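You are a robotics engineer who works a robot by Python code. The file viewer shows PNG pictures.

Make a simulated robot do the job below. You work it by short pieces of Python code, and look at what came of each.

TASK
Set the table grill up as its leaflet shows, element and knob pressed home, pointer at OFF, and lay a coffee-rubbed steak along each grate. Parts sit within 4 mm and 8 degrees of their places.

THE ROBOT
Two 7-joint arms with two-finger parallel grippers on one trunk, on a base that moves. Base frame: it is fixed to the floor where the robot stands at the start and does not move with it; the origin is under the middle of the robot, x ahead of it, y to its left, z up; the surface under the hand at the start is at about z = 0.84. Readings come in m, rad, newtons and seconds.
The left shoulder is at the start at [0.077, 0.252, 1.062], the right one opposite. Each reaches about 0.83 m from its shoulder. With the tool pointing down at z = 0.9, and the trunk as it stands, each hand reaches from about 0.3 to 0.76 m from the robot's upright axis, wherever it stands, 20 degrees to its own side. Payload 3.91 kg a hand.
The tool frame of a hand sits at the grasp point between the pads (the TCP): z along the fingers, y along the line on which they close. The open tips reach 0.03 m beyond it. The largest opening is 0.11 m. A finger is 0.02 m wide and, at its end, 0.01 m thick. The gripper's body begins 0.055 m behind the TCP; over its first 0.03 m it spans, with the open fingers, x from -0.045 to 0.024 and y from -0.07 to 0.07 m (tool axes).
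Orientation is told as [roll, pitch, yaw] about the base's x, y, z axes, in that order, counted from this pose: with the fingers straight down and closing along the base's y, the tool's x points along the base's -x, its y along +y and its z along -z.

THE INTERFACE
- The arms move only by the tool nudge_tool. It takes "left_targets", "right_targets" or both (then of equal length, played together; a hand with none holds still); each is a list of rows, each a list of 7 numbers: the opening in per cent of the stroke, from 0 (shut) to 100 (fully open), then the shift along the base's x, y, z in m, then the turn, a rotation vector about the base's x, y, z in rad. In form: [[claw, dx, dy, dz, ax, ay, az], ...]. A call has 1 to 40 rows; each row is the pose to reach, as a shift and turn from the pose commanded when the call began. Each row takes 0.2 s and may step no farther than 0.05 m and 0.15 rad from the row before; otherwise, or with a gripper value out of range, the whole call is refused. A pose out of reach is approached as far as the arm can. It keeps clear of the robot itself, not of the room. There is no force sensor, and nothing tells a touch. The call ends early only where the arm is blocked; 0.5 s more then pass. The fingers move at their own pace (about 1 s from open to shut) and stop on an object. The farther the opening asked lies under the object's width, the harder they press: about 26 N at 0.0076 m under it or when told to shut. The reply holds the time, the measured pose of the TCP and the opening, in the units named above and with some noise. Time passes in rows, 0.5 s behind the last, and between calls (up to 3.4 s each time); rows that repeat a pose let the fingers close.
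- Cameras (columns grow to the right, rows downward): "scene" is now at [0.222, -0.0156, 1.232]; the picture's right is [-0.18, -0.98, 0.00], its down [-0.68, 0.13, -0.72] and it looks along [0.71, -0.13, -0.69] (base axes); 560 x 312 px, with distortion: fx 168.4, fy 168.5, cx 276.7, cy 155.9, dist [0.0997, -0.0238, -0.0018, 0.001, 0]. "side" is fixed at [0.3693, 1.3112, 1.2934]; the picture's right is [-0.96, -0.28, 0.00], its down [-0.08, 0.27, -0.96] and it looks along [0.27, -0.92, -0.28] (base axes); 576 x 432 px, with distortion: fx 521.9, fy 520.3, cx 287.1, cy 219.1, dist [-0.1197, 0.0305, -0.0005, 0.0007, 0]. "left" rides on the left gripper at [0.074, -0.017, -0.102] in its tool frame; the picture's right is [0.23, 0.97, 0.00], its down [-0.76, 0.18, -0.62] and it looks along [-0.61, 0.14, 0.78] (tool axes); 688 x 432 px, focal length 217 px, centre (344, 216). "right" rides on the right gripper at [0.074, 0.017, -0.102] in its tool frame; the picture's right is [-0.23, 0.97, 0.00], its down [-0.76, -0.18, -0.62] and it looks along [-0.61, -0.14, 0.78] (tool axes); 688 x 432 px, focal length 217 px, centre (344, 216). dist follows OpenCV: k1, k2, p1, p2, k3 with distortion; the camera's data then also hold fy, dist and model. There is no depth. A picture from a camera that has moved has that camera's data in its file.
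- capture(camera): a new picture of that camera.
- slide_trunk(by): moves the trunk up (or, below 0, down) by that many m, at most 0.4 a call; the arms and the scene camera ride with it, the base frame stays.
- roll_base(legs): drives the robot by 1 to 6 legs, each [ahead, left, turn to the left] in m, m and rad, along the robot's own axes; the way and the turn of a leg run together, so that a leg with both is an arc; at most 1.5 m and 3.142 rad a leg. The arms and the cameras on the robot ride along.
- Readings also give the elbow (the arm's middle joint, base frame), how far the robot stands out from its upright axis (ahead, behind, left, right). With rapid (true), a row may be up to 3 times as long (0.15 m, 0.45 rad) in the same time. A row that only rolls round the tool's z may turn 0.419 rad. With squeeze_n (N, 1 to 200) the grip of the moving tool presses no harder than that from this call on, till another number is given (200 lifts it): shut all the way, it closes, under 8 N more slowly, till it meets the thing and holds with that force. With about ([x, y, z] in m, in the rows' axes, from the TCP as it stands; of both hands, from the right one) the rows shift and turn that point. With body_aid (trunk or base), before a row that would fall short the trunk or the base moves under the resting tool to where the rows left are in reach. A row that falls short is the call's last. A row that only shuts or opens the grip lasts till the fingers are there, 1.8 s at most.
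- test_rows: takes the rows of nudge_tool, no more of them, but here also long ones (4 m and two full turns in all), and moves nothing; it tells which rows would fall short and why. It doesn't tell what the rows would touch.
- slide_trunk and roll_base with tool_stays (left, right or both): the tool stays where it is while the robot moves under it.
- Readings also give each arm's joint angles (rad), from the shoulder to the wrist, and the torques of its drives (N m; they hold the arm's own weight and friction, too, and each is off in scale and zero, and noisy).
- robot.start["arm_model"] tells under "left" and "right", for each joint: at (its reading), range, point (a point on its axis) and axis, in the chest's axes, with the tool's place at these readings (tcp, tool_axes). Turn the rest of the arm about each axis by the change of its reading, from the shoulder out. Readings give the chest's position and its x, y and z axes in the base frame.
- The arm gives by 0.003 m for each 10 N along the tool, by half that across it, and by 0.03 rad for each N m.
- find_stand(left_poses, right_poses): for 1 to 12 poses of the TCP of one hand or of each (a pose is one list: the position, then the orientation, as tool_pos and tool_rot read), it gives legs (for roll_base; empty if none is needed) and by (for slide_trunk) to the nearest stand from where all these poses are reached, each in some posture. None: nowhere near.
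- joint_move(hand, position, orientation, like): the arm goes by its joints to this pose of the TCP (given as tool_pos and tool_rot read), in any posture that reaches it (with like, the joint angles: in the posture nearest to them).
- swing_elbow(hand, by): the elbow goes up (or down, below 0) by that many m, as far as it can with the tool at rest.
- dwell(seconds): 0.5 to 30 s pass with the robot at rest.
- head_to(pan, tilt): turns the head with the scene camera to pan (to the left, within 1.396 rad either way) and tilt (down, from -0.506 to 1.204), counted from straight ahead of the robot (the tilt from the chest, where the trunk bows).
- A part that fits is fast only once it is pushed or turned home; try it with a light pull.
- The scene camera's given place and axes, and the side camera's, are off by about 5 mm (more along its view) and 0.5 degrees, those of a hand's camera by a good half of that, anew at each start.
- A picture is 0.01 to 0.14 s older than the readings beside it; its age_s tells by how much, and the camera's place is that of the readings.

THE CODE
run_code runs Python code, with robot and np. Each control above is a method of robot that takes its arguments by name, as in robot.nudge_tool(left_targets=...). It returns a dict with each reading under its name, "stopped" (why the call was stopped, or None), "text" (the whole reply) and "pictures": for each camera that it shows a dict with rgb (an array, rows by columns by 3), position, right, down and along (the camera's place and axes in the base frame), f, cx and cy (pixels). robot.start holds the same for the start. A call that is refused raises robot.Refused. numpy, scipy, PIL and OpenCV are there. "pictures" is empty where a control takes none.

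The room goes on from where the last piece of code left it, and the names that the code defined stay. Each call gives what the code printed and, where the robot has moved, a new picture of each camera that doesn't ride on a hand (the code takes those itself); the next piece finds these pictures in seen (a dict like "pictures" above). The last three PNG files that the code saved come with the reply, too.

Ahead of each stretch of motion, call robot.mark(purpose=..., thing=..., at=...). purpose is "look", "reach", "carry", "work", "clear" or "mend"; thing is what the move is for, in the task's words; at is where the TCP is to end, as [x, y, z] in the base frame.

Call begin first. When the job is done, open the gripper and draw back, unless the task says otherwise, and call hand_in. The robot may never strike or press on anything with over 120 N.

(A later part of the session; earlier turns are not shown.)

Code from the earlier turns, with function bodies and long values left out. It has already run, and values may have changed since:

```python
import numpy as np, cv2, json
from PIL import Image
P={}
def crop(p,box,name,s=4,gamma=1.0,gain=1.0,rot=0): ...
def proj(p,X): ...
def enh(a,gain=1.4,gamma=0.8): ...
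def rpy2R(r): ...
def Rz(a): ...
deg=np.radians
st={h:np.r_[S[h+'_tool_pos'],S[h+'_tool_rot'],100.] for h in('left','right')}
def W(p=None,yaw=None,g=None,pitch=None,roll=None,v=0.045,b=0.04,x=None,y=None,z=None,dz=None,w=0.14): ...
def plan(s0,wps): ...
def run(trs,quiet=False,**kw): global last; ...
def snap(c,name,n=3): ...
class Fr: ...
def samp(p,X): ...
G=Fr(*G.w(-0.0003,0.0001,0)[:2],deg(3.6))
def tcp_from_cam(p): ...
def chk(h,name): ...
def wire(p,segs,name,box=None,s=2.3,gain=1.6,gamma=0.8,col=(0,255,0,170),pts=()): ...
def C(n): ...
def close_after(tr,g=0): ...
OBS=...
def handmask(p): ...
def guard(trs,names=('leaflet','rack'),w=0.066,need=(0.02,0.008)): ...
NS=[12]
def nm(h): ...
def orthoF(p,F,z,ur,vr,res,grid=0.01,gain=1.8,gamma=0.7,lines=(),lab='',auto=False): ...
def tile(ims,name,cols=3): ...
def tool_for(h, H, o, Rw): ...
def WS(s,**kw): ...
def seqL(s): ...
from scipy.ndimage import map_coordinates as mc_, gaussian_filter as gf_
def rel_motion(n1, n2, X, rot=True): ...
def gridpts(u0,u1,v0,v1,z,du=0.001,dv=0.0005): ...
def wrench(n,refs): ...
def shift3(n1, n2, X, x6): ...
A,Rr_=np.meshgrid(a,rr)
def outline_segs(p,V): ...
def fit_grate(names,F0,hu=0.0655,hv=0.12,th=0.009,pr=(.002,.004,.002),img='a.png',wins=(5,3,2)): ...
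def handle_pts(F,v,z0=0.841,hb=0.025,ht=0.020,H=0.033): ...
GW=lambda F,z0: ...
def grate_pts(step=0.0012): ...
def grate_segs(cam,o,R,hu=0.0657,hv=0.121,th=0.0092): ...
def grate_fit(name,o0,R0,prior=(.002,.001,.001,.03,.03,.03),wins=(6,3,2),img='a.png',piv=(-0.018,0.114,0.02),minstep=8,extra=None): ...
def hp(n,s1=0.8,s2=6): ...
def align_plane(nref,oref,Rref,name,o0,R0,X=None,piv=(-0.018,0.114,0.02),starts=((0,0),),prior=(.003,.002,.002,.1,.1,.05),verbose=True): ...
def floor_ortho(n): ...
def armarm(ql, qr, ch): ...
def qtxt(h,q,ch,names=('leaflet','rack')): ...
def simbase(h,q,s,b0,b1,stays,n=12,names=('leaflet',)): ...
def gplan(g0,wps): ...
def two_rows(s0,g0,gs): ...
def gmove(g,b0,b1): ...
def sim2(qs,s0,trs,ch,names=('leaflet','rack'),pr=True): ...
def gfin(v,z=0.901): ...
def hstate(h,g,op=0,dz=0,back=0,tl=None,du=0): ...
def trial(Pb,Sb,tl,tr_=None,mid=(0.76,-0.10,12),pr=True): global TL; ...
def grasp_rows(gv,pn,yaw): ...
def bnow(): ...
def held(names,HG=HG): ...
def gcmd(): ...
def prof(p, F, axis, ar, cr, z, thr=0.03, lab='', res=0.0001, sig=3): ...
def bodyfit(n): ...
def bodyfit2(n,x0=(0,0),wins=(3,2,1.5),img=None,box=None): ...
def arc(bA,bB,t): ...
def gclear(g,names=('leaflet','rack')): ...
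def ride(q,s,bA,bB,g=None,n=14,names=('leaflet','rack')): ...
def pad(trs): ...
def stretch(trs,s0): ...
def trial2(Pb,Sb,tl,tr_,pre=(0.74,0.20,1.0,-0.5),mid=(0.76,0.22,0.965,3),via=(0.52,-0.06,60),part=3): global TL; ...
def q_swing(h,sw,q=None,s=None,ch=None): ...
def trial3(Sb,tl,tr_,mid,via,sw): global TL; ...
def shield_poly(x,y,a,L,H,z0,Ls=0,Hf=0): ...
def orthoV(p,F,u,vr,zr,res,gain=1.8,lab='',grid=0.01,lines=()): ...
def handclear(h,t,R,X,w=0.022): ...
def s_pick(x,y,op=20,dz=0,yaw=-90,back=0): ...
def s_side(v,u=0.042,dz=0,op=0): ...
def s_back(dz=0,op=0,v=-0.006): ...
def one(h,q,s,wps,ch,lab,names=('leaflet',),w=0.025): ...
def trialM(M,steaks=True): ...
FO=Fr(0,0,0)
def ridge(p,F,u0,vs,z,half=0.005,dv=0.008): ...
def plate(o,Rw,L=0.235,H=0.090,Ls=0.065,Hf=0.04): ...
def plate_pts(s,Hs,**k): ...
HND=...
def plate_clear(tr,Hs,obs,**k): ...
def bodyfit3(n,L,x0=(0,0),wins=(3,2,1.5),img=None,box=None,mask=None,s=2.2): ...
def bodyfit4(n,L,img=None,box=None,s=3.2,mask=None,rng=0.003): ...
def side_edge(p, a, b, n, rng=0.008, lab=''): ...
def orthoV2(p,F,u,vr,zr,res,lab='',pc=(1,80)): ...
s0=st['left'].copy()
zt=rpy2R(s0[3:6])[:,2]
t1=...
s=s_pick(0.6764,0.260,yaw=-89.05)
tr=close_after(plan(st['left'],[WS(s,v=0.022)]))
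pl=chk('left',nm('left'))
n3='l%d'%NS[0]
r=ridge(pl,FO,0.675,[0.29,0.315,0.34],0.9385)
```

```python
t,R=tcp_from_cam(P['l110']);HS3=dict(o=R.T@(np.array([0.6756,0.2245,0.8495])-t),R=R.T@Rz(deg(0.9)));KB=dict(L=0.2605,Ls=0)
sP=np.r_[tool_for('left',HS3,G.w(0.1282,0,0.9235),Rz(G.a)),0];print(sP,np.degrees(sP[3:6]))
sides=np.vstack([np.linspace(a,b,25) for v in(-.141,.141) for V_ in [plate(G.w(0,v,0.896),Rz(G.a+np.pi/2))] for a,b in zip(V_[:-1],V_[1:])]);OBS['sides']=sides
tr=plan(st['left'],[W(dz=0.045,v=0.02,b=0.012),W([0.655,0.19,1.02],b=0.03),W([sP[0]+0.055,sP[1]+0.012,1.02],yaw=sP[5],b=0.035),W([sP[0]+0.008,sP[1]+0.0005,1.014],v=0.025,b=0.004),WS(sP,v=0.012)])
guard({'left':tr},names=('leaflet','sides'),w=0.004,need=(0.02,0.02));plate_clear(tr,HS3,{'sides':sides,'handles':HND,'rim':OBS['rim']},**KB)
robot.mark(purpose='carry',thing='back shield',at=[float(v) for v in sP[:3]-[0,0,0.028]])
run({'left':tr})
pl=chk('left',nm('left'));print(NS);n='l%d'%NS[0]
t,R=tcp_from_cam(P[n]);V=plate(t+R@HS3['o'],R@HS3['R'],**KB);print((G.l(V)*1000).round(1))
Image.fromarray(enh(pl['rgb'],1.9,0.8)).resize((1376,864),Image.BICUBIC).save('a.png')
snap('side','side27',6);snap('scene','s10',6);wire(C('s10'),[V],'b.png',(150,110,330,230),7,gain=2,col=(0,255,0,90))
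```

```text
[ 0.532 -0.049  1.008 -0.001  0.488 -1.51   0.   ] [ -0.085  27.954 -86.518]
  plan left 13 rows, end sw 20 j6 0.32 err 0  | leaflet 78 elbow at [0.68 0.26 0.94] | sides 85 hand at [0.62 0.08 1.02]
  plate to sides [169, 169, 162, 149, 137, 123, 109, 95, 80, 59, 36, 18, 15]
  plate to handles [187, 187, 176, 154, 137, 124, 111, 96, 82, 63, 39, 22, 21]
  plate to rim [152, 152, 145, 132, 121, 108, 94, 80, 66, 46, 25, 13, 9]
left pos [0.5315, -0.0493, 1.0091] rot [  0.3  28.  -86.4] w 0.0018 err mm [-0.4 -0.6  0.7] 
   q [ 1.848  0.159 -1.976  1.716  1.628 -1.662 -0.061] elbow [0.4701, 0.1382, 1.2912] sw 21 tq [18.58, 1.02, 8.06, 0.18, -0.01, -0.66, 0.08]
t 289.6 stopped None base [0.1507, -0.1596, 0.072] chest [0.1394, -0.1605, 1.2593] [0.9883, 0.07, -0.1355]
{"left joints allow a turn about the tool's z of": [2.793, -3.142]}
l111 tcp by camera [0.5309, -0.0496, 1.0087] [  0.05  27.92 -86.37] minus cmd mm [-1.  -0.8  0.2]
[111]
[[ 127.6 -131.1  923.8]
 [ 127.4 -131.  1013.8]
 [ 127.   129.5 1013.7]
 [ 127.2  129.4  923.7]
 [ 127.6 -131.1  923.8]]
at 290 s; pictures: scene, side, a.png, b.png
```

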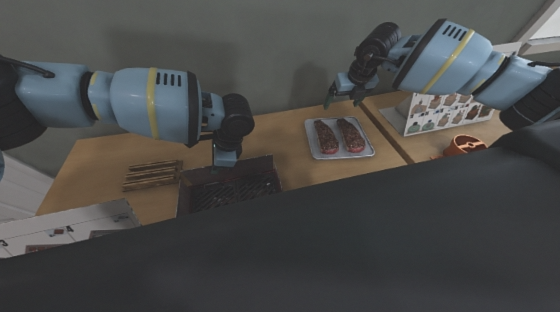

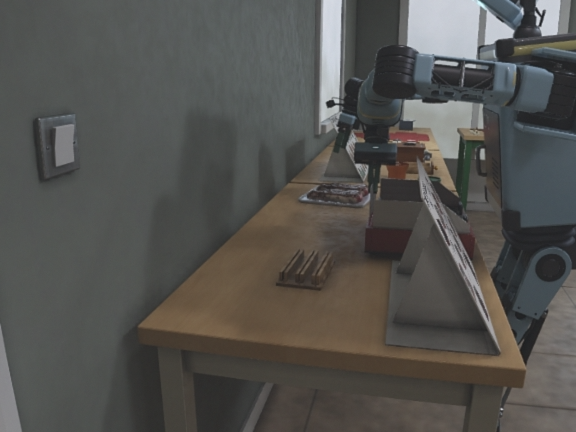

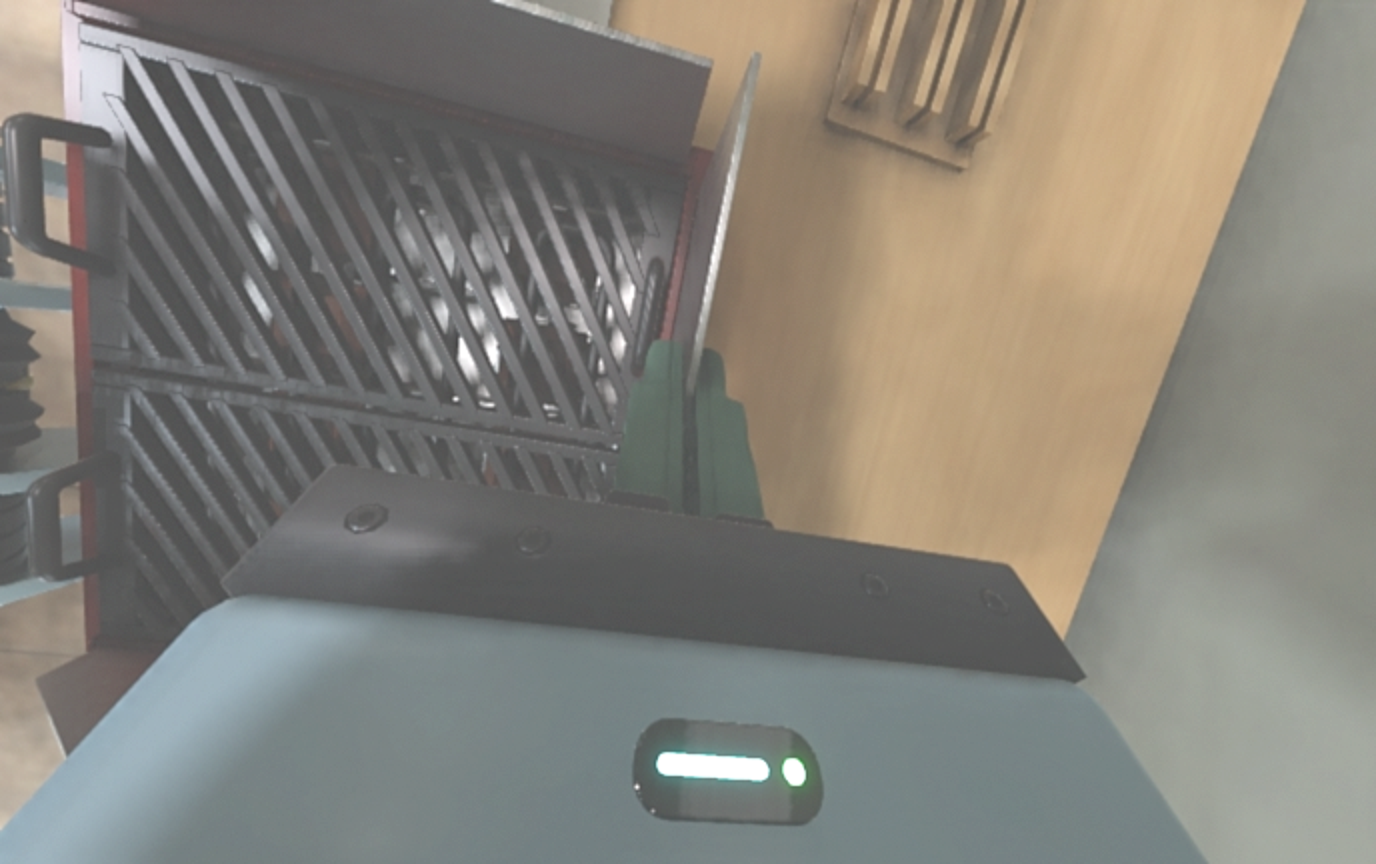

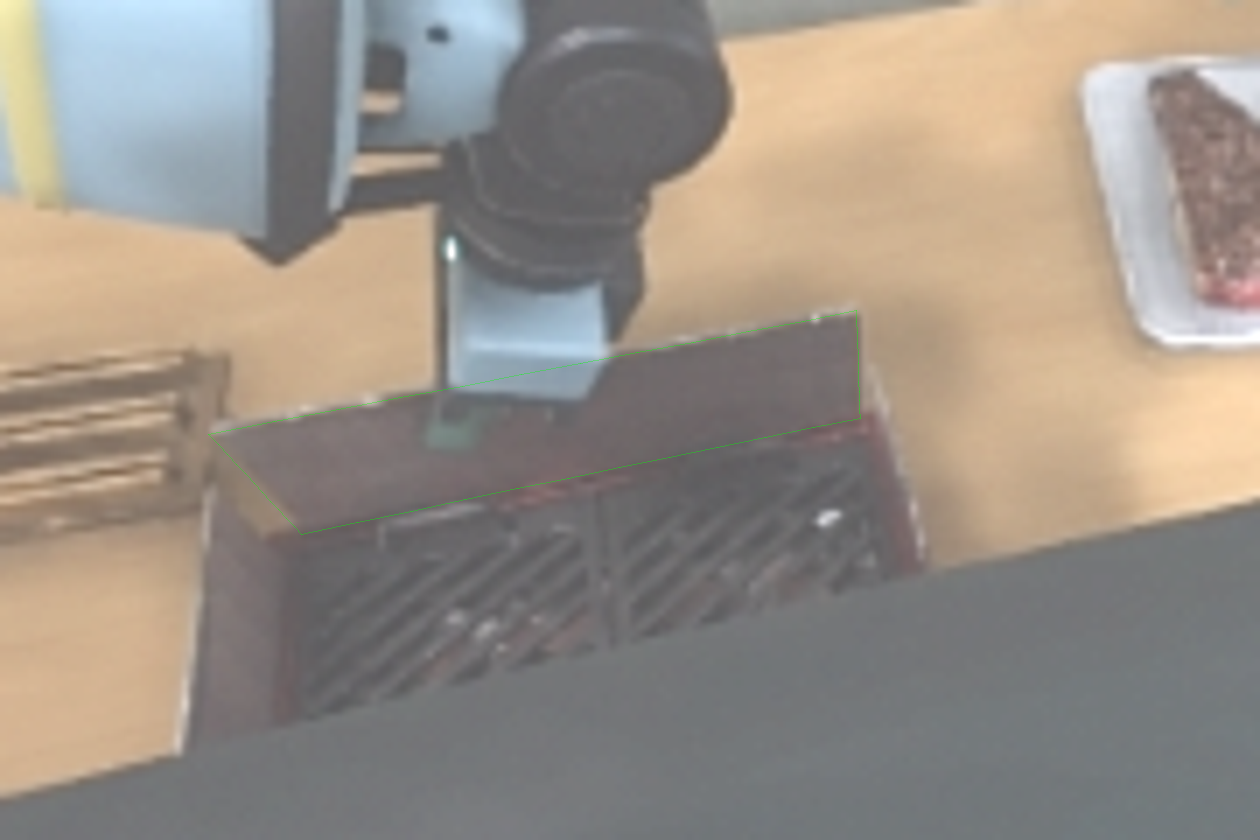

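```python
LD=[((-.1302,a,.9075),(-.1302,b,.9075)) for a,b in((-.12,-.10),(-.03,.03),(.10,.13))]+[((-.1222,a,.9075),(-.1222,b,.9075)) for a,b in((-.03,.03),(.10,.13))]+[((-.118,.1345,.9145),(.115,.1345,.9145)),((.1217,.055,.9145),(.1217,.13,.9145)),((.1195,.1473,.9145),(.127,.1473,.9145)),((.120,.1473,.9145),(.126,.1473,.9145))]
F=bodyfit4('l111',LD,img='b.png',box=(0,0,400,340),s=3.2);p=C('l111');print('camera',(F.l(p['position'])*1000).round(1));print((F.l(V)*1000).round(1)[[0,2,3]])
for ar in((0.058,0.075),(0.075,0.095),(0.095,0.112),(0.112,0.128)):
    print(ar);prof(p,F,'v',ar,(0.118,0.132),0.9145+F.dz,lab='rim plane',thr=.04,sig=2);prof(p,F,'v',ar,(0.124,0.132),0.9237,lab='plate bottom plane',thr=.04,sig=2)
r=[prof(p,F,'v',ar,(0.122,0.133),1.0137,lab='top plane',thr=.1,sig=2) for ar in((0.05,0.07),(0.08,0.10),(0.105,0.125))]
prof(p,F,'u',(0.1265,0.128),(0.12,0.14),1.0137,lab='top end',thr=.1);prof(p,F,'u',(0.120,0.126),(0.125,0.155),0.9145+F.dz,lab='corner block',thr=.04)
tile([orthoF(p,F,z,(0.105,0.145),(0.04,0.165),0.0001,grid=0.005,gain=2.6,lab=str(z)) for z in(0.9145+F.dz,1.0137)],'a.png',1)
```

```text
l111 [('0.308', [-0.3, -3.8, 3.3], np.float64(0.1)), ('0.295', [-0.1, 3.6, 3.4], np.float64(0.24)), ('0.287', [-2.8, -3.0, 1.0], np.float64(0.09))]
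camera [ 112.    56.9 1134.5]
[[ 127.6 -127.5  923.8]
 [ 127.5  133.1 1013.7]
 [ 127.7  133.   923.7]]
(0.058, 0.075)
   rim plane 118.8(-0.09) 121.7(+0.30) 125.9(-0.28) 127.4(+0.15)
   plate bottom plane 125.6(-0.29) 127.0(+0.15)
(0.075, 0.095)
   rim plane 119.6(-0.14) 121.7(+0.47) 125.9(-0.36) 127.4(+0.23)
   plate bottom plane 125.6(-0.37) 126.9(+0.23)
(0.095, 0.112)
   rim plane 119.9(-0.40) 121.6(+0.38) 123.4(-0.08) 125.9(-0.27) 127.4(+0.21)
   plate bottom plane 125.5(-0.26) 126.9(+0.22)
(0.112, 0.128)
   rim plane 119.8(-0.16) 121.3(+0.19) 125.9(-0.11) 127.3(+0.17)
   plate bottom plane 125.5(-0.09) 126.9(+0.16)
   top plane 126.7(+0.82) 129.1(-0.65)
   top plane 125.6(-0.20) 126.6(+1.77) 129.0(-1.28)
   top plane 126.8(+0.60) 129.0(-0.53)
   top end 131.8(+0.15) 133.3(+0.16)
   corner block 126.3(-0.04) 130.6(-0.05) 150.3(+0.34)
at 290 s; pictures: b.png, a.png
```

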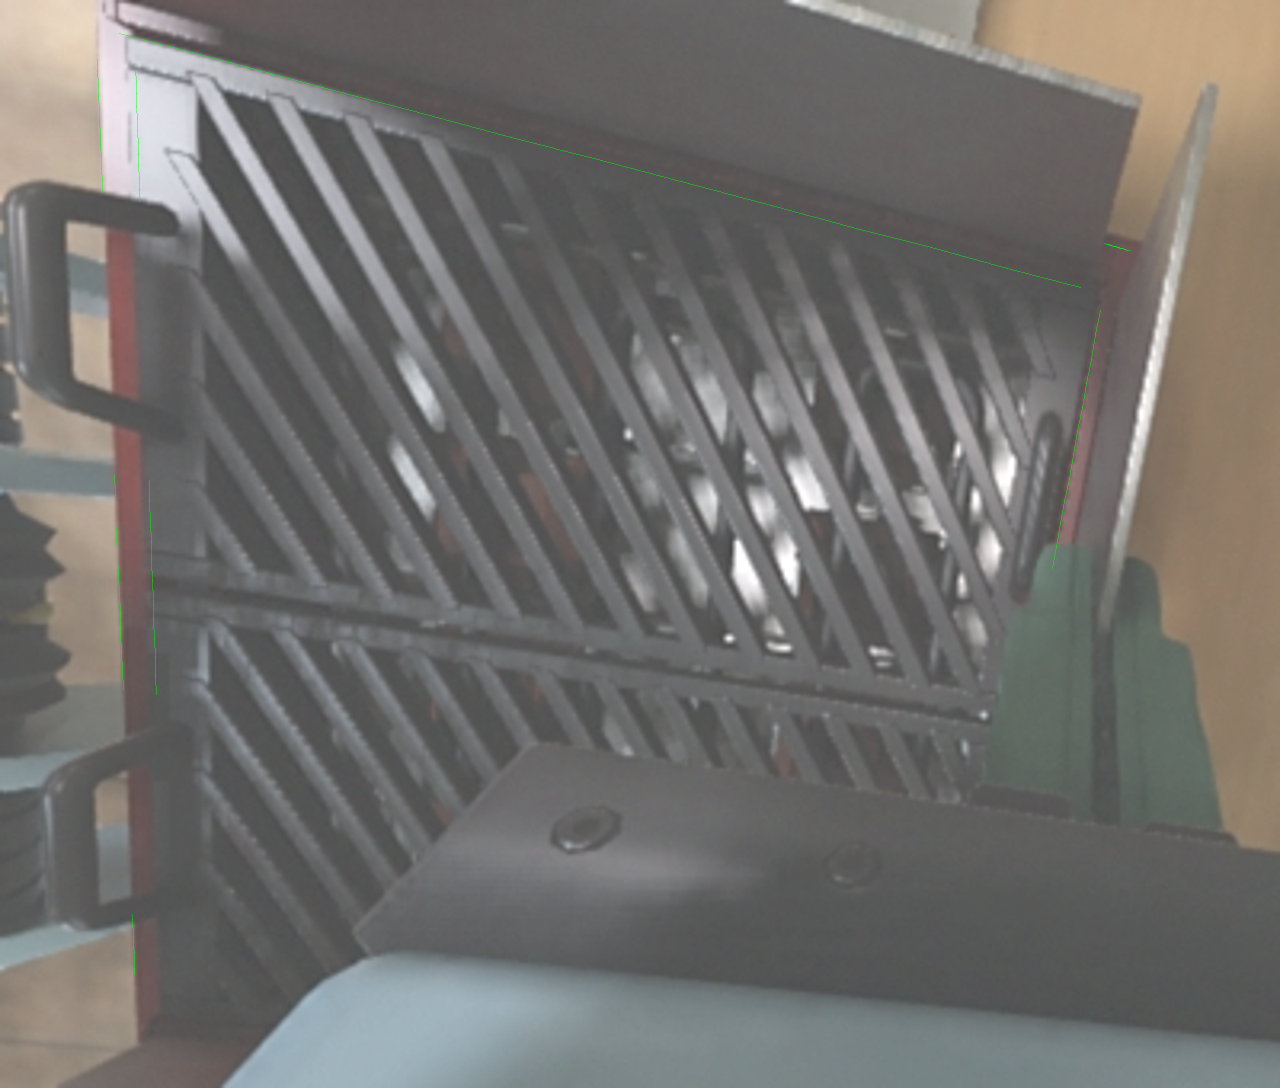

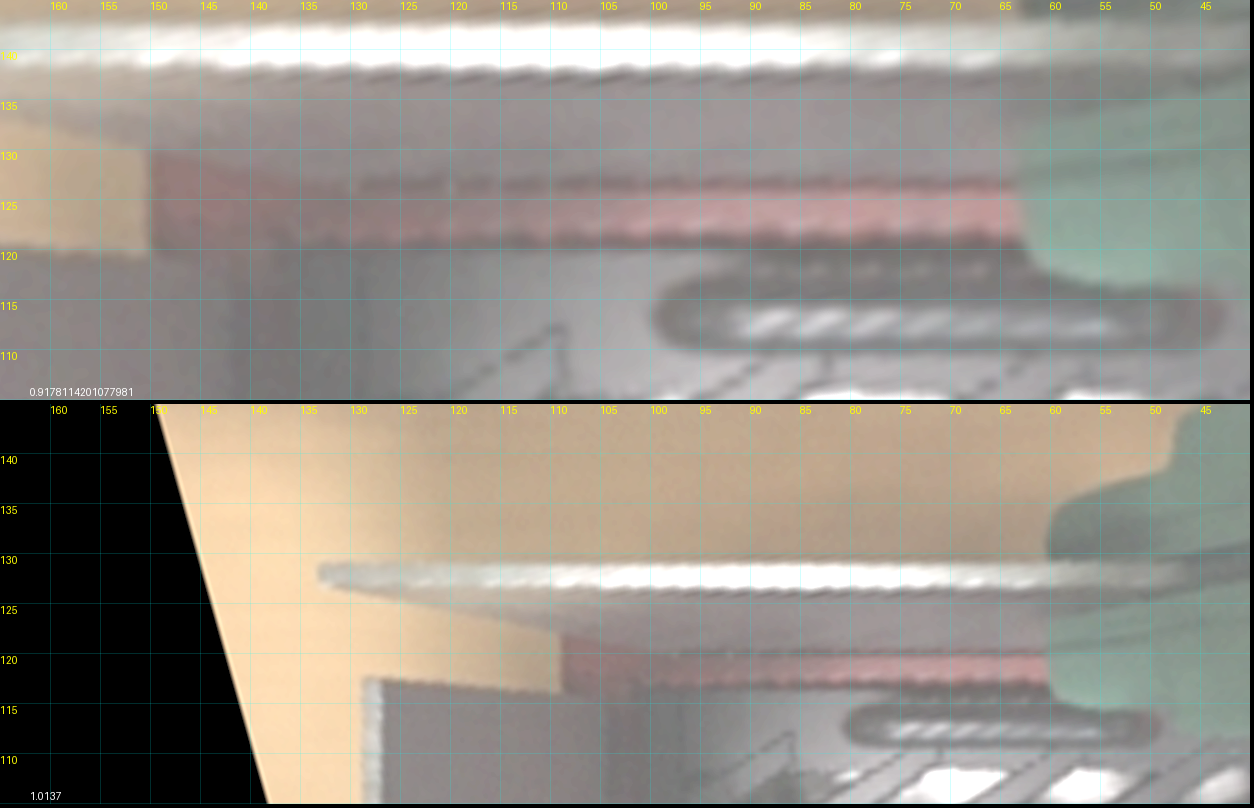

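```python
s=st['left'].copy();s[2]-=0.0135;run({'left':plan(st['left'],[WS(s,v=0.005)])})
pl=chk('left',nm('left'));print(NS);snap('scene','s11',6)
tile([Image.fromarray(enh(P[n]['rgb'],2.4,0.8)).crop((320,0,420,220)).resize((400,880),Image.BICUBIC) for n in('l111','l112')],'a.png',2)
t,R=tcp_from_cam(P['l112']);V=plate(t+R@HS3['o'],R@HS3['R'],**KB);wire(C('s11'),[V],'b.png',(150,110,330,230),7,gain=2,col=(0,255,0,90))
```

```text
left pos [0.5328, -0.0496, 0.9946] rot [  0.3  28.  -86.4] w 0.0018 err mm [ 0.9 -0.9 -0.3] 
   q [ 1.822  0.152 -1.991  1.703  1.604 -1.646 -0.059] elbow [0.4739, 0.1401, 1.2845] sw 21 tq [18.7, 0.49, 8.46, 0.79, -0.1, -0.58, 0.06]
t 290.7 stopped None base [0.1507, -0.1596, 0.072] chest [0.1395, -0.1606, 1.2593] [0.9883, 0.0701, -0.1356]
{"left joints allow a turn about the tool's z of": [2.793, -2.967]}
l112 tcp by camera [0.5317, -0.0486, 0.9949] [  0.08  28.1  -86.38] minus cmd mm [-0.2  0.1  0. ]
[112]
at 291 s; pictures: scene, side, a.png, b.png
```

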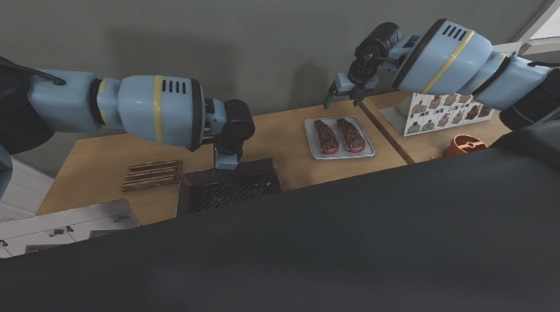

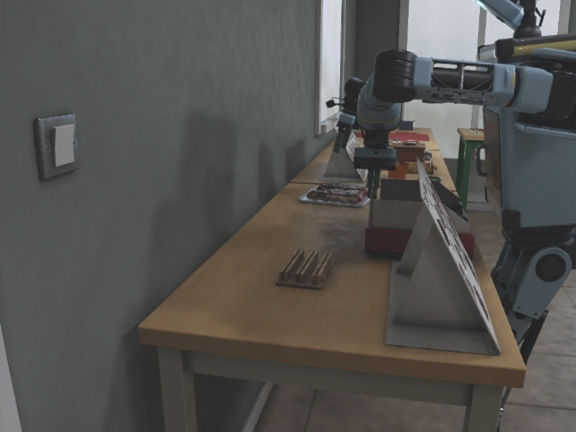

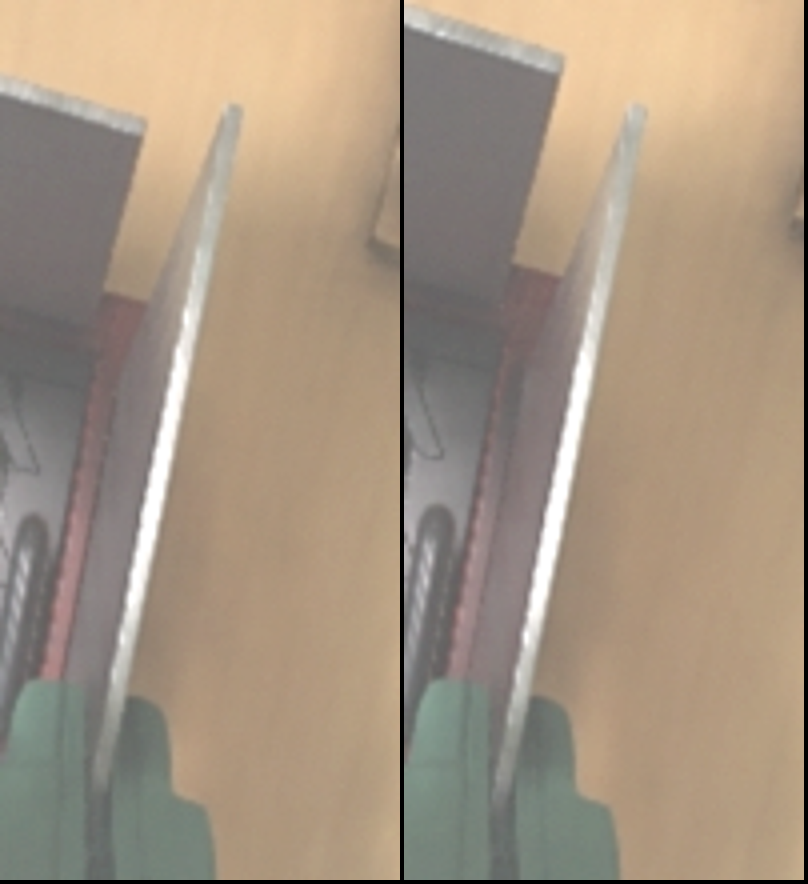

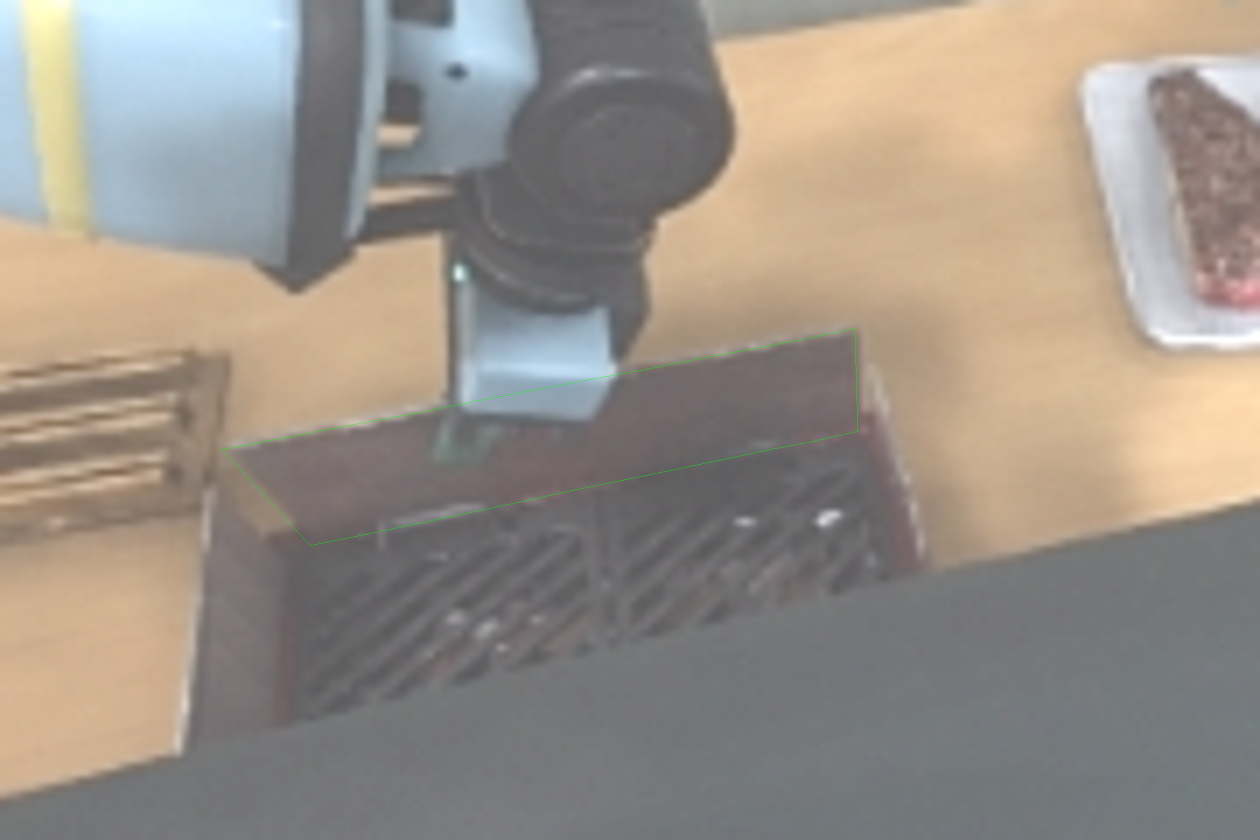

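```python
s=st['left'].copy();s[2]-=0.0155;run({'left':plan(st['left'],[WS(s,v=0.006)])})
pl=chk('left',nm('left'));print(NS);snap('scene','s12',6);snap('side','side28',6)
tile([Image.fromarray(enh(P[n]['rgb'],2.4,0.8)).crop((320,0,420,220)).resize((400,880),Image.BICUBIC) for n in('l112','l113')],'a.png',2)
crop(P['side28'],(350,160,490,270),'b.png',8,gain=2.0,gamma=0.8)
```

```text
left pos [0.5317, -0.0479, 0.9814] rot [  0.3  28.  -86.4] w 0.0018 err mm [-0.2  0.8  2. ] 
   q [ 1.796  0.147 -2.004  1.689  1.581 -1.632 -0.058] elbow [0.4717, 0.1402, 1.276] sw 21 tq [17.17, 1.27, 7.49, 0.61, -0.04, -0.41, -0.01]
t 291.8 stopped None base [0.1507, -0.1596, 0.072] chest [0.1392, -0.1606, 1.2594] [0.9884, 0.0701, -0.135]
{"left joints allow a turn about the tool's z of": [2.793, -3.142]}
l113 tcp by camera [0.5324, -0.05, 0.9823] [  0.32  27.93 -86.11] minus cmd mm [ 0.5 -1.2  2.9]
[113]
at 292 s; pictures: scene, side, a.png, b.png
```

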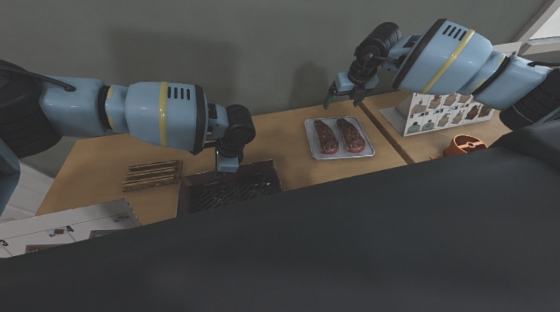

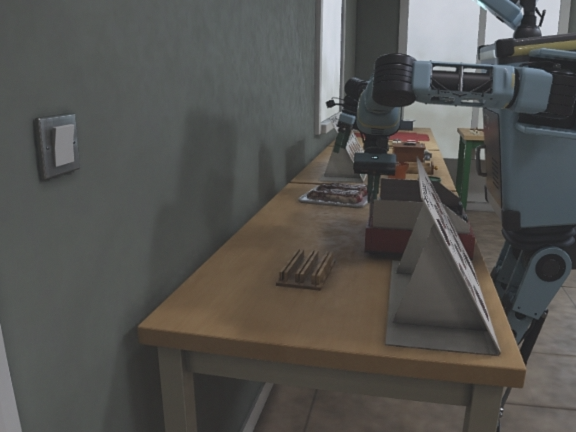

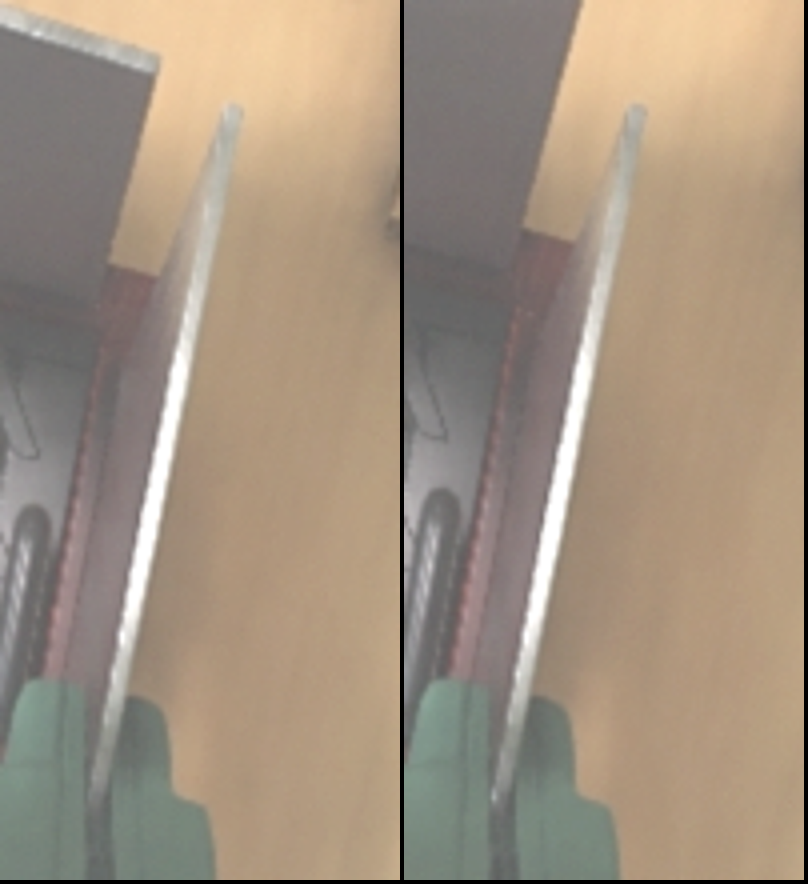

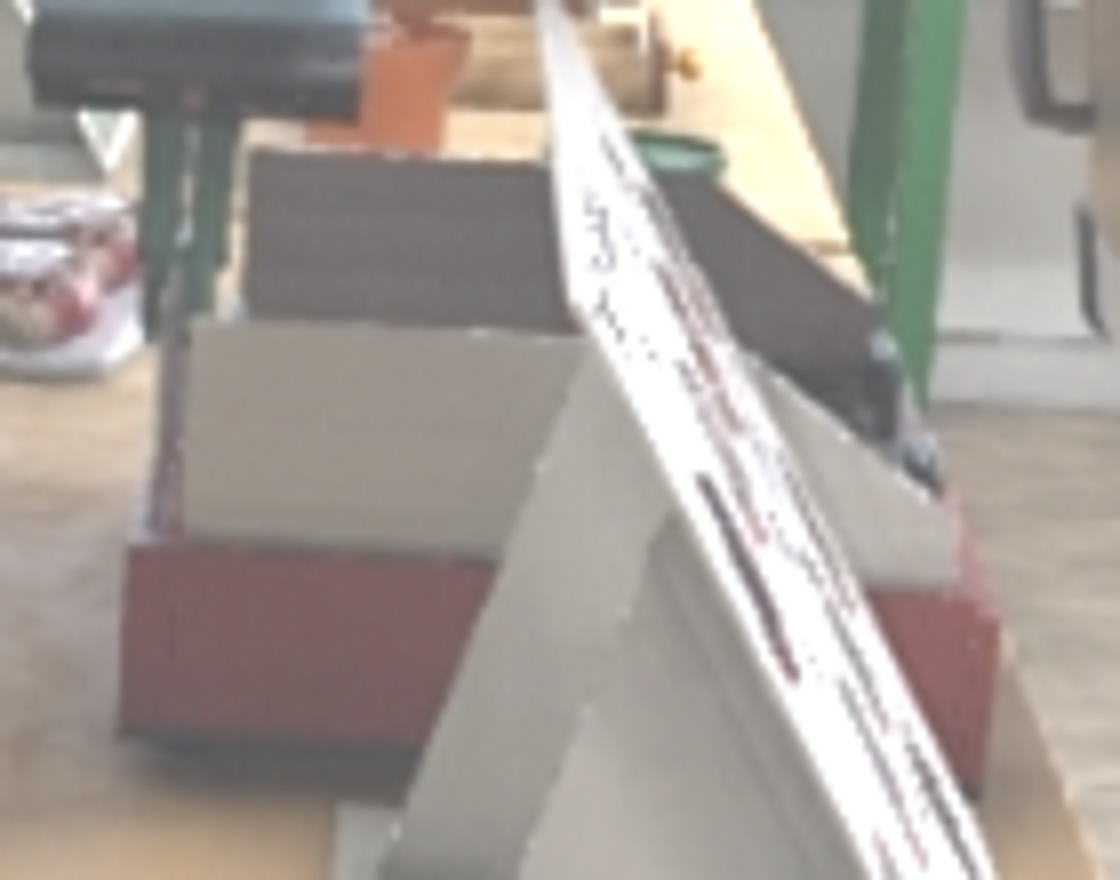

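```python
orthoF(C('r96'),FO,0.866,(0.60,0.84),(-0.66,-0.41),0.00025,gain=1.4,grid=0.01).save('a.png')
TLp,TRp,BRp=np.array([0.387,0.503,1.106]),np.array([0.417,0.084,1.105]),np.array([0.272,0.077,0.842]);ex=TLp-TRp;ey=TRp-BRp;nrm=np.cross(ex,ey);nrm/=np.linalg.norm(nrm);X=BRp+ex*0.27+ey*0.13;c=[]
for n,p in P.items():
    try: pc=C(n)
    except Exception: continue
    uv=proj(pc,np.array([X,X+ex/np.linalg.norm(ex)*0.01,X+ey/np.linalg.norm(ey)*0.01]))
    if np.isfinite(uv).all() and 20<uv[0,0]<pc['rgb'].shape[1]-20 and 20<uv[0,1]<pc['rgb'].shape[0]-20 and (pc['position']-X)@nrm*np.sign(-nrm[0])>0:
        if p.get('cam') in('left','right') and not handmask(pc)[int(uv[0,1]),int(uv[0,0])]: continue
        a,b=uv[1]-uv[0],uv[2]-uv[0];c.append((round(float(np.linalg.svd(np.array([a,b]))[1][1]),1),n))
c.sort(reverse=True);print(c[:8])
def leaf(n,ar=(0.0,0.55),br=(0.0,0.27),res=0.0002):
    A,B=np.meshgrid(np.arange(ar[1],ar[0],-res/0.42),np.arange(br[1],br[0],-res/0.3));uv=np.nan_to_num(proj(C(n),BRp+A[...,None]*ex+B[...,None]*ey),nan=-9).astype(np.float32);return Image.fromarray(enh(cv2.remap(P[n]['rgb'],uv[...,0],uv[...,1],cv2.INTER_CUBIC),1.3,0.8))
tile([leaf(n) for _,n in c[:3]],'b.png',1)
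```

```text
[(4.6, 's5'), (4.6, 's4'), (4.6, 's3'), (4.6, 's2'), (4.6, 's1'), (3.3, 'leaf'), (2.6, 's6'), (2.3, 's9')]
at 292 s; pictures: a.png, b.png
```

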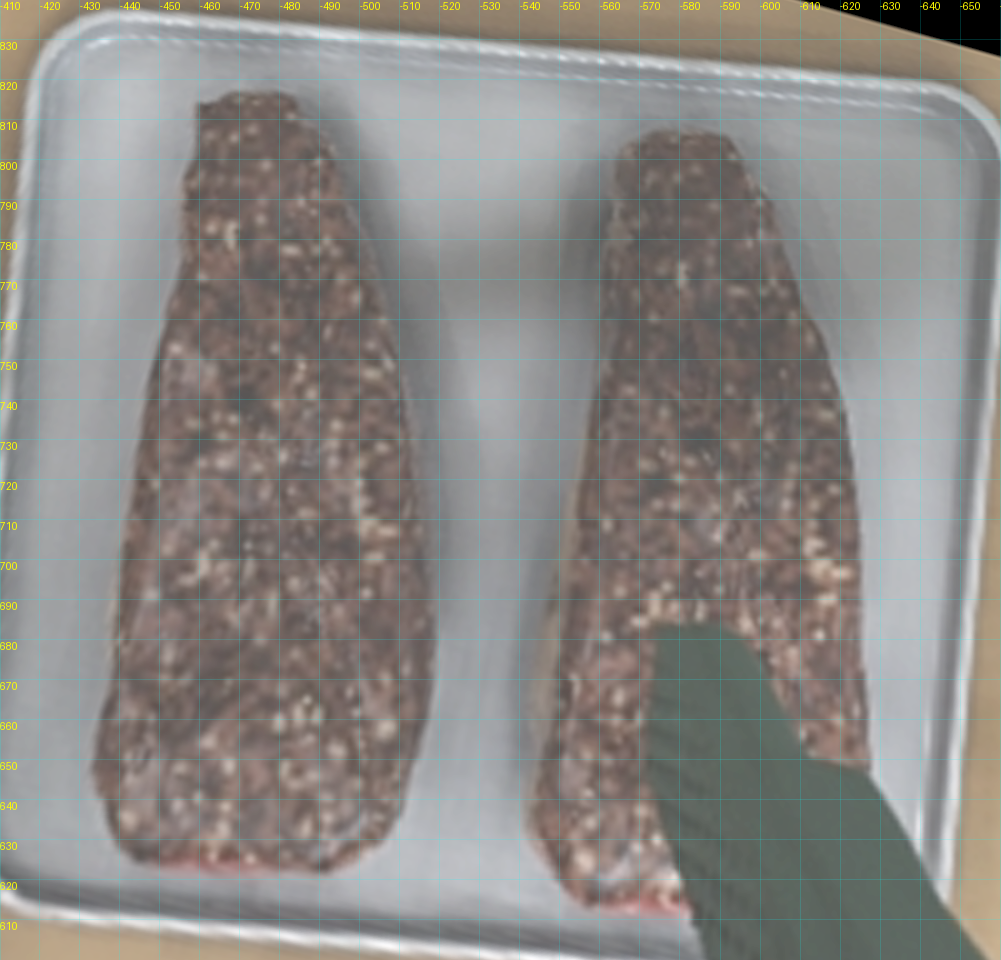

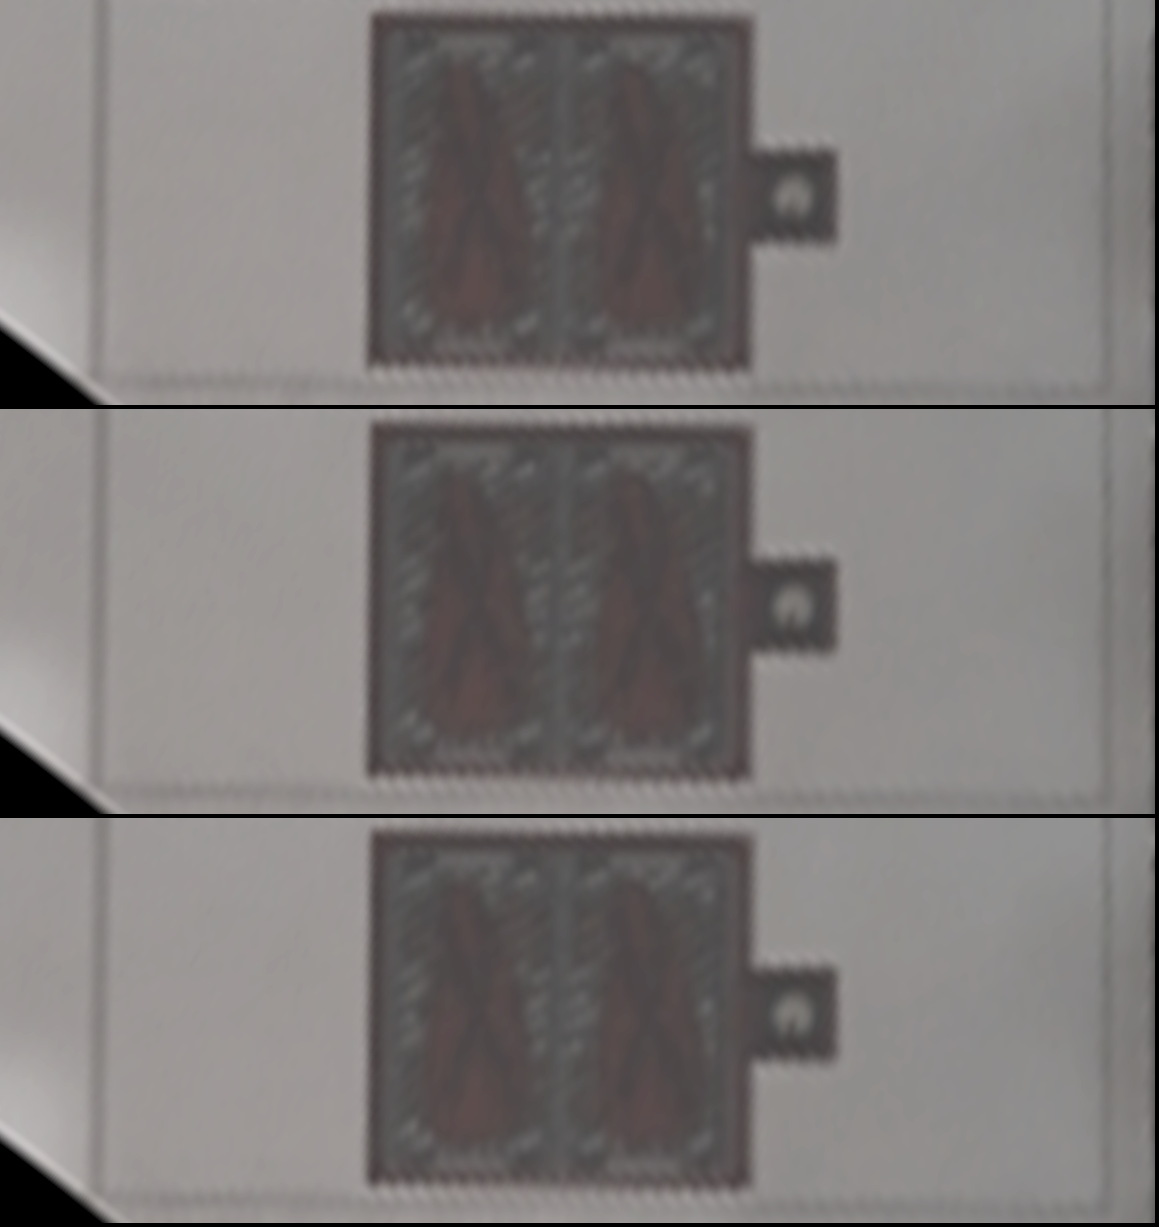

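```python
def zscan(n1,n2,xr,yr,zs):
    X,Y=np.meshgrid(np.arange(*xr,0.0007),np.arange(*yr,0.0007),indexing='ij');o=[]
    for z in zs:
        A=[samp(C(n),np.dstack([X,Y,np.full_like(X,z)])).mean(2) for n in(n1,n2)];A=[gf_(a,1)-gf_(a,8) for a in A]
        r=cv2.matchTemplate(A[0].astype(np.float32),A[1][5:-5,5:-5].astype(np.float32),cv2.TM_CCOEFF_NORMED);i=np.unravel_index(r.argmax(),r.shape);o.append('%.0f:%.2f(%d,%d)'%(z*1000,r.max(),i[0]-5,i[1]-5))
    print(n1,n2,' '.join(o))
zs=np.arange(0.862,0.886,0.002)
zscan('r96','r66',(0.64,0.70),(-0.505,-0.45),zs);zscan('r96','r74',(0.70,0.77),(-0.50,-0.46),zs);zscan('r96','r31',(0.66,0.75),(-0.505,-0.45),zs);zscan('r96','r45',(0.64,0.70),(-0.505,-0.45),zs)
tile([orthoV(C('side28'),Fr(0,0,np.pi/2),-0.441,(-0.86,-0.59),(0.83,0.90),0.00022,gain=1.8,lab='side'),orthoV(C('r74'),Fr(0,0,np.pi/2),-0.441,(-0.86,-0.59),(0.83,0.90),0.00022,gain=1.8,lab='r74'),orthoV(C('r72'),Fr(0,0,np.pi/2),-0.441,(-0.86,-0.59),(0.83,0.90),0.00022,gain=1.8,lab='r72')],'a.png',1)
```

```text
r96 r66 862:0.76(-5,-1) 864:0.85(-5,0) 866:0.86(-5,0) 868:0.86(-4,0) 870:0.84(-3,0) 872:0.86(-2,1) 874:0.86(-1,1) 876:0.86(0,1) 878:0.85(1,2) 880:0.87(2,2) 882:0.87(3,2) 884:0.85(4,2) 886:0.86(5,3)
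r96 r74 862:0.12(5,-1) 864:0.13(0,-1) 866:0.14(1,-4) 868:0.13(2,-5) 870:0.03(0,5) 872:0.25(1,5) 874:0.47(1,5) 876:0.50(1,3) 878:0.47(2,-1) 880:0.45(3,-4) 882:0.36(3,-5) 884:0.10(5,-5) 886:0.02(5,0)
r96 r31 862:0.05(-5,3) 864:0.03(-5,2) 866:0.16(2,5) 868:0.36(1,5) 870:0.58(0,5) 872:0.74(0,5) 874:0.76(-1,4) 876:0.77(-1,3) 878:0.79(-2,2) 880:0.78(-2,1) 882:0.78(-3,0) 884:0.77(-4,-2) 886:0.78(-4,-3)
r96 r45 862:0.07(-3,2) 864:0.09(2,3) 866:0.10(5,4) 868:0.07(5,5) 870:0.08(-5,-5) 872:0.38(-5,-4) 874:0.49(-5,-3) 876:0.45(-1,-2) 878:0.44(3,0) 880:0.42(5,1) 882:0.22(5,2) 884:0.07(5,-1) 886:0.08(5,0)
at 292 s; pictures: a.png
```

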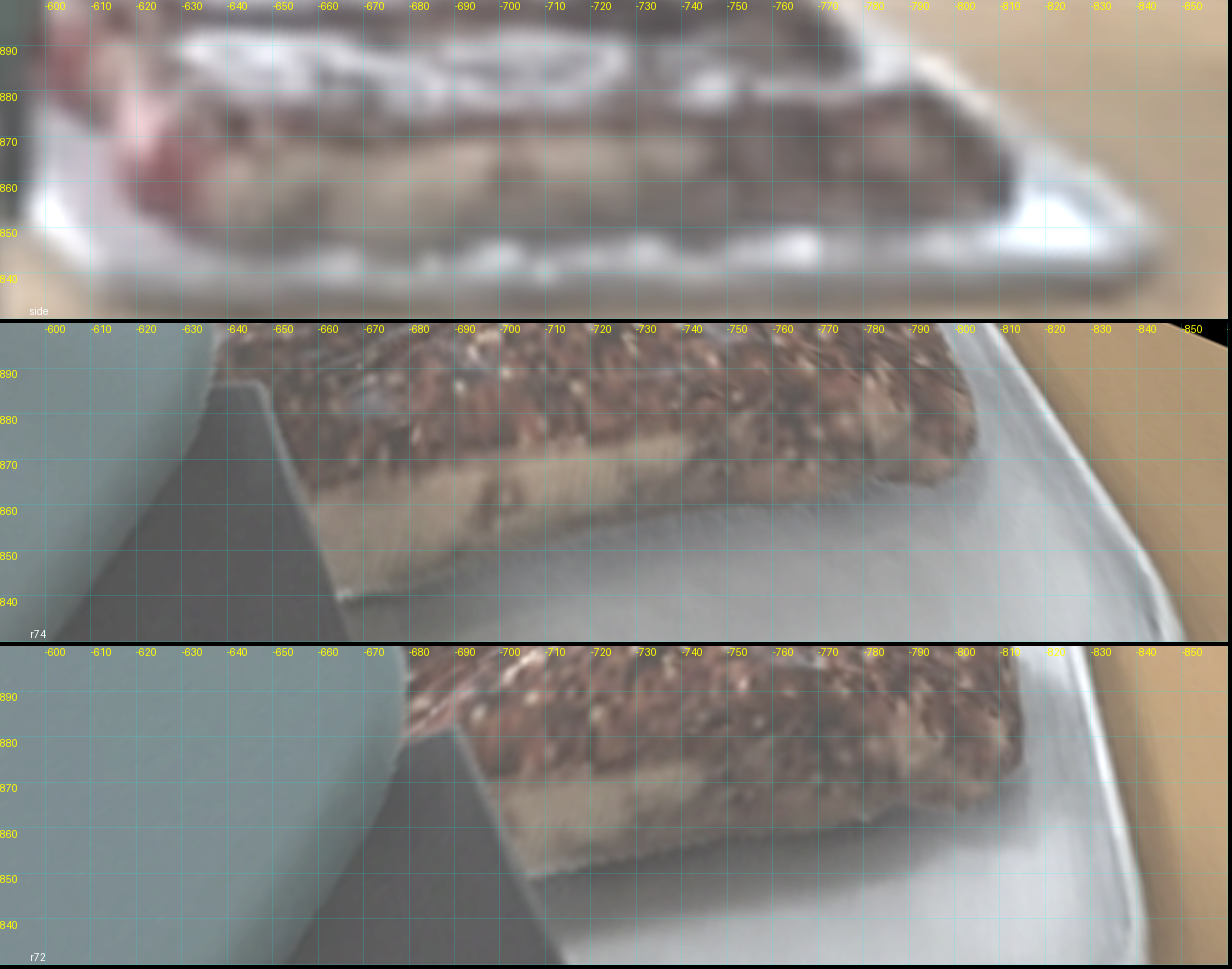

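```python
from scipy import ndimage as ndi
def steak_mask(n,z,xr,yr,res=0.0005):
    xs=np.arange(*xr,res);ys=np.arange(*yr,res);X,Y=np.meshgrid(xs,ys,indexing='ij');a=gf_(samp(C(n),np.dstack([X,Y,np.full_like(X,z)])),(2,2,0));m=(a[...,0]-a[...,2])/(a.sum(2)+1)>0.03
    m=ndi.binary_fill_holes(ndi.binary_closing(ndi.binary_opening(m,iterations=2),iterations=4));lab,k=ndi.label(m);return X,Y,lab
X,Y,lab=steak_mask('r96',0.866,(0.615,0.825),(-0.53,-0.425));m=lab==lab[lab.shape[0]//2,lab.shape[1]//2];Q=np.c_[X[m],Y[m]];c1=Q.mean(0);print('centroid',c1.round(4).tolist(),'area',m.sum()*0.25)
w_,v_=np.linalg.eigh(np.cov(Q.T));ax=v_[:,1]*np.sign(v_[0,1]);print('principal axis',np.degrees(np.arctan2(ax[1],ax[0])))
p=C('r96');e=[prof(p,FO,'v',(y-0.01,y+0.01),(0.81,0.845),0.853,lab='platter back rim y=%.2f'%y,thr=.15) for y in(-0.47,-0.54,-0.61)]
for a in(-4.3,0):
    L=(Q-c1)@Rz(deg(a))[:2,:2];print(a,'bbox',(L.min(0)*1000).round(1),(L.max(0)*1000).round(1),'centre off',((L.min(0)+L.max(0))*500).round(1))
for x in np.arange(0.67,0.745,0.01): k=np.abs(Q[:,0]-x)<0.001;print('%.2f'%x,'%.1f %.1f w %.1f mid %.1f'%(Q[k,1].max()*1000,Q[k,1].min()*1000,np.ptp(Q[k,1])*1000,(Q[k,1].max()+Q[k,1].min())*500))
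A=samp(p,np.dstack(np.meshgrid(np.arange(0.69,0.81,0.0005),np.arange(-0.64,-0.43,0.0005),indexing='ij')+(np.full((240,420),0.877),))).mean(2).astype(np.float32);A=gf_(A,1)-gf_(A,8)
for r0,r1 in((30,110),(130,210)):
    T=A[r0:r1,290:370];r=cv2.matchTemplate(A[:,:200],T,cv2.TM_CCOEFF_NORMED);i=np.unravel_index(r.argmax(),r.shape);print('steak 2 offset',(i[0]-r0)*0.5,(i[1]-290)*0.5,r.max())
Image.fromarray((m[::-1,::-1]*255).astype(np.uint8)).save('a.png')
```

```text
centroid [0.7068, -0.4768] area 12379.75
principal axis -1.7936446507383252
   platter back rim y=-0.47 817.1(+0.23) 820.0(+0.34) 835.8(+0.38) 839.2(-0.60)
   platter back rim y=-0.54 829.4(+0.32) 832.9(-0.56)
   platter back rim y=-0.61 818.2(+0.18) 820.1(-0.22) 822.9(+0.34) 826.5(-0.57) 844.3(-0.38)
-4.3 bbox [-87.  -43.2] [109.7  38.9] centre off [11.3 -2.1]
0 bbox [-86.3 -41.2] [110.2  43.3] centre off [11.9  1.1]
0.67 -437.5 -517.0 w 79.5 mid -477.3
0.68 -437.5 -517.5 w 80.0 mid -477.5
0.69 -438.0 -518.0 w 80.0 mid -478.0
0.70 -440.0 -515.5 w 75.5 mid -477.8
0.71 -441.0 -516.5 w 75.5 mid -478.8
0.72 -443.0 -515.0 w 72.0 mid -479.0
0.73 -445.0 -513.5 w 68.5 mid -479.3
0.74 -446.5 -511.0 w 64.5 mid -478.8
Traceback (most recent call last):
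  File "code218", line 11, in <module>
    A=samp(p,np.dstack(np.meshgrid(np.arange(0.69,0.81,0.0005),np.arange(-0.64,-0.43,0.0005),indexing='ij')+(np.full((240,420),0.877),))).mean(2).astype(np.float32);A=gf_(A,1)-gf_(A,8)
             ~~~~~~~~~^^^^^^^^^^^^^^^^^^^^^^^^^^^^^^^^^^^^^^^^^^^^^^^^^^^^^^^^^^^^^^^^^^^^^^^^^^^^^^^^^^^^^^^^^^^^^^^^^^^^^^^^^^^^^^^^^^
ValueError: all the input array dimensions except for the concatenation axis must match exactly, but along dimension 0, the array at index 0 has size 241 and the array at index 2 has size 240
at 292 s; pictures: none, as the robot has not moved
```

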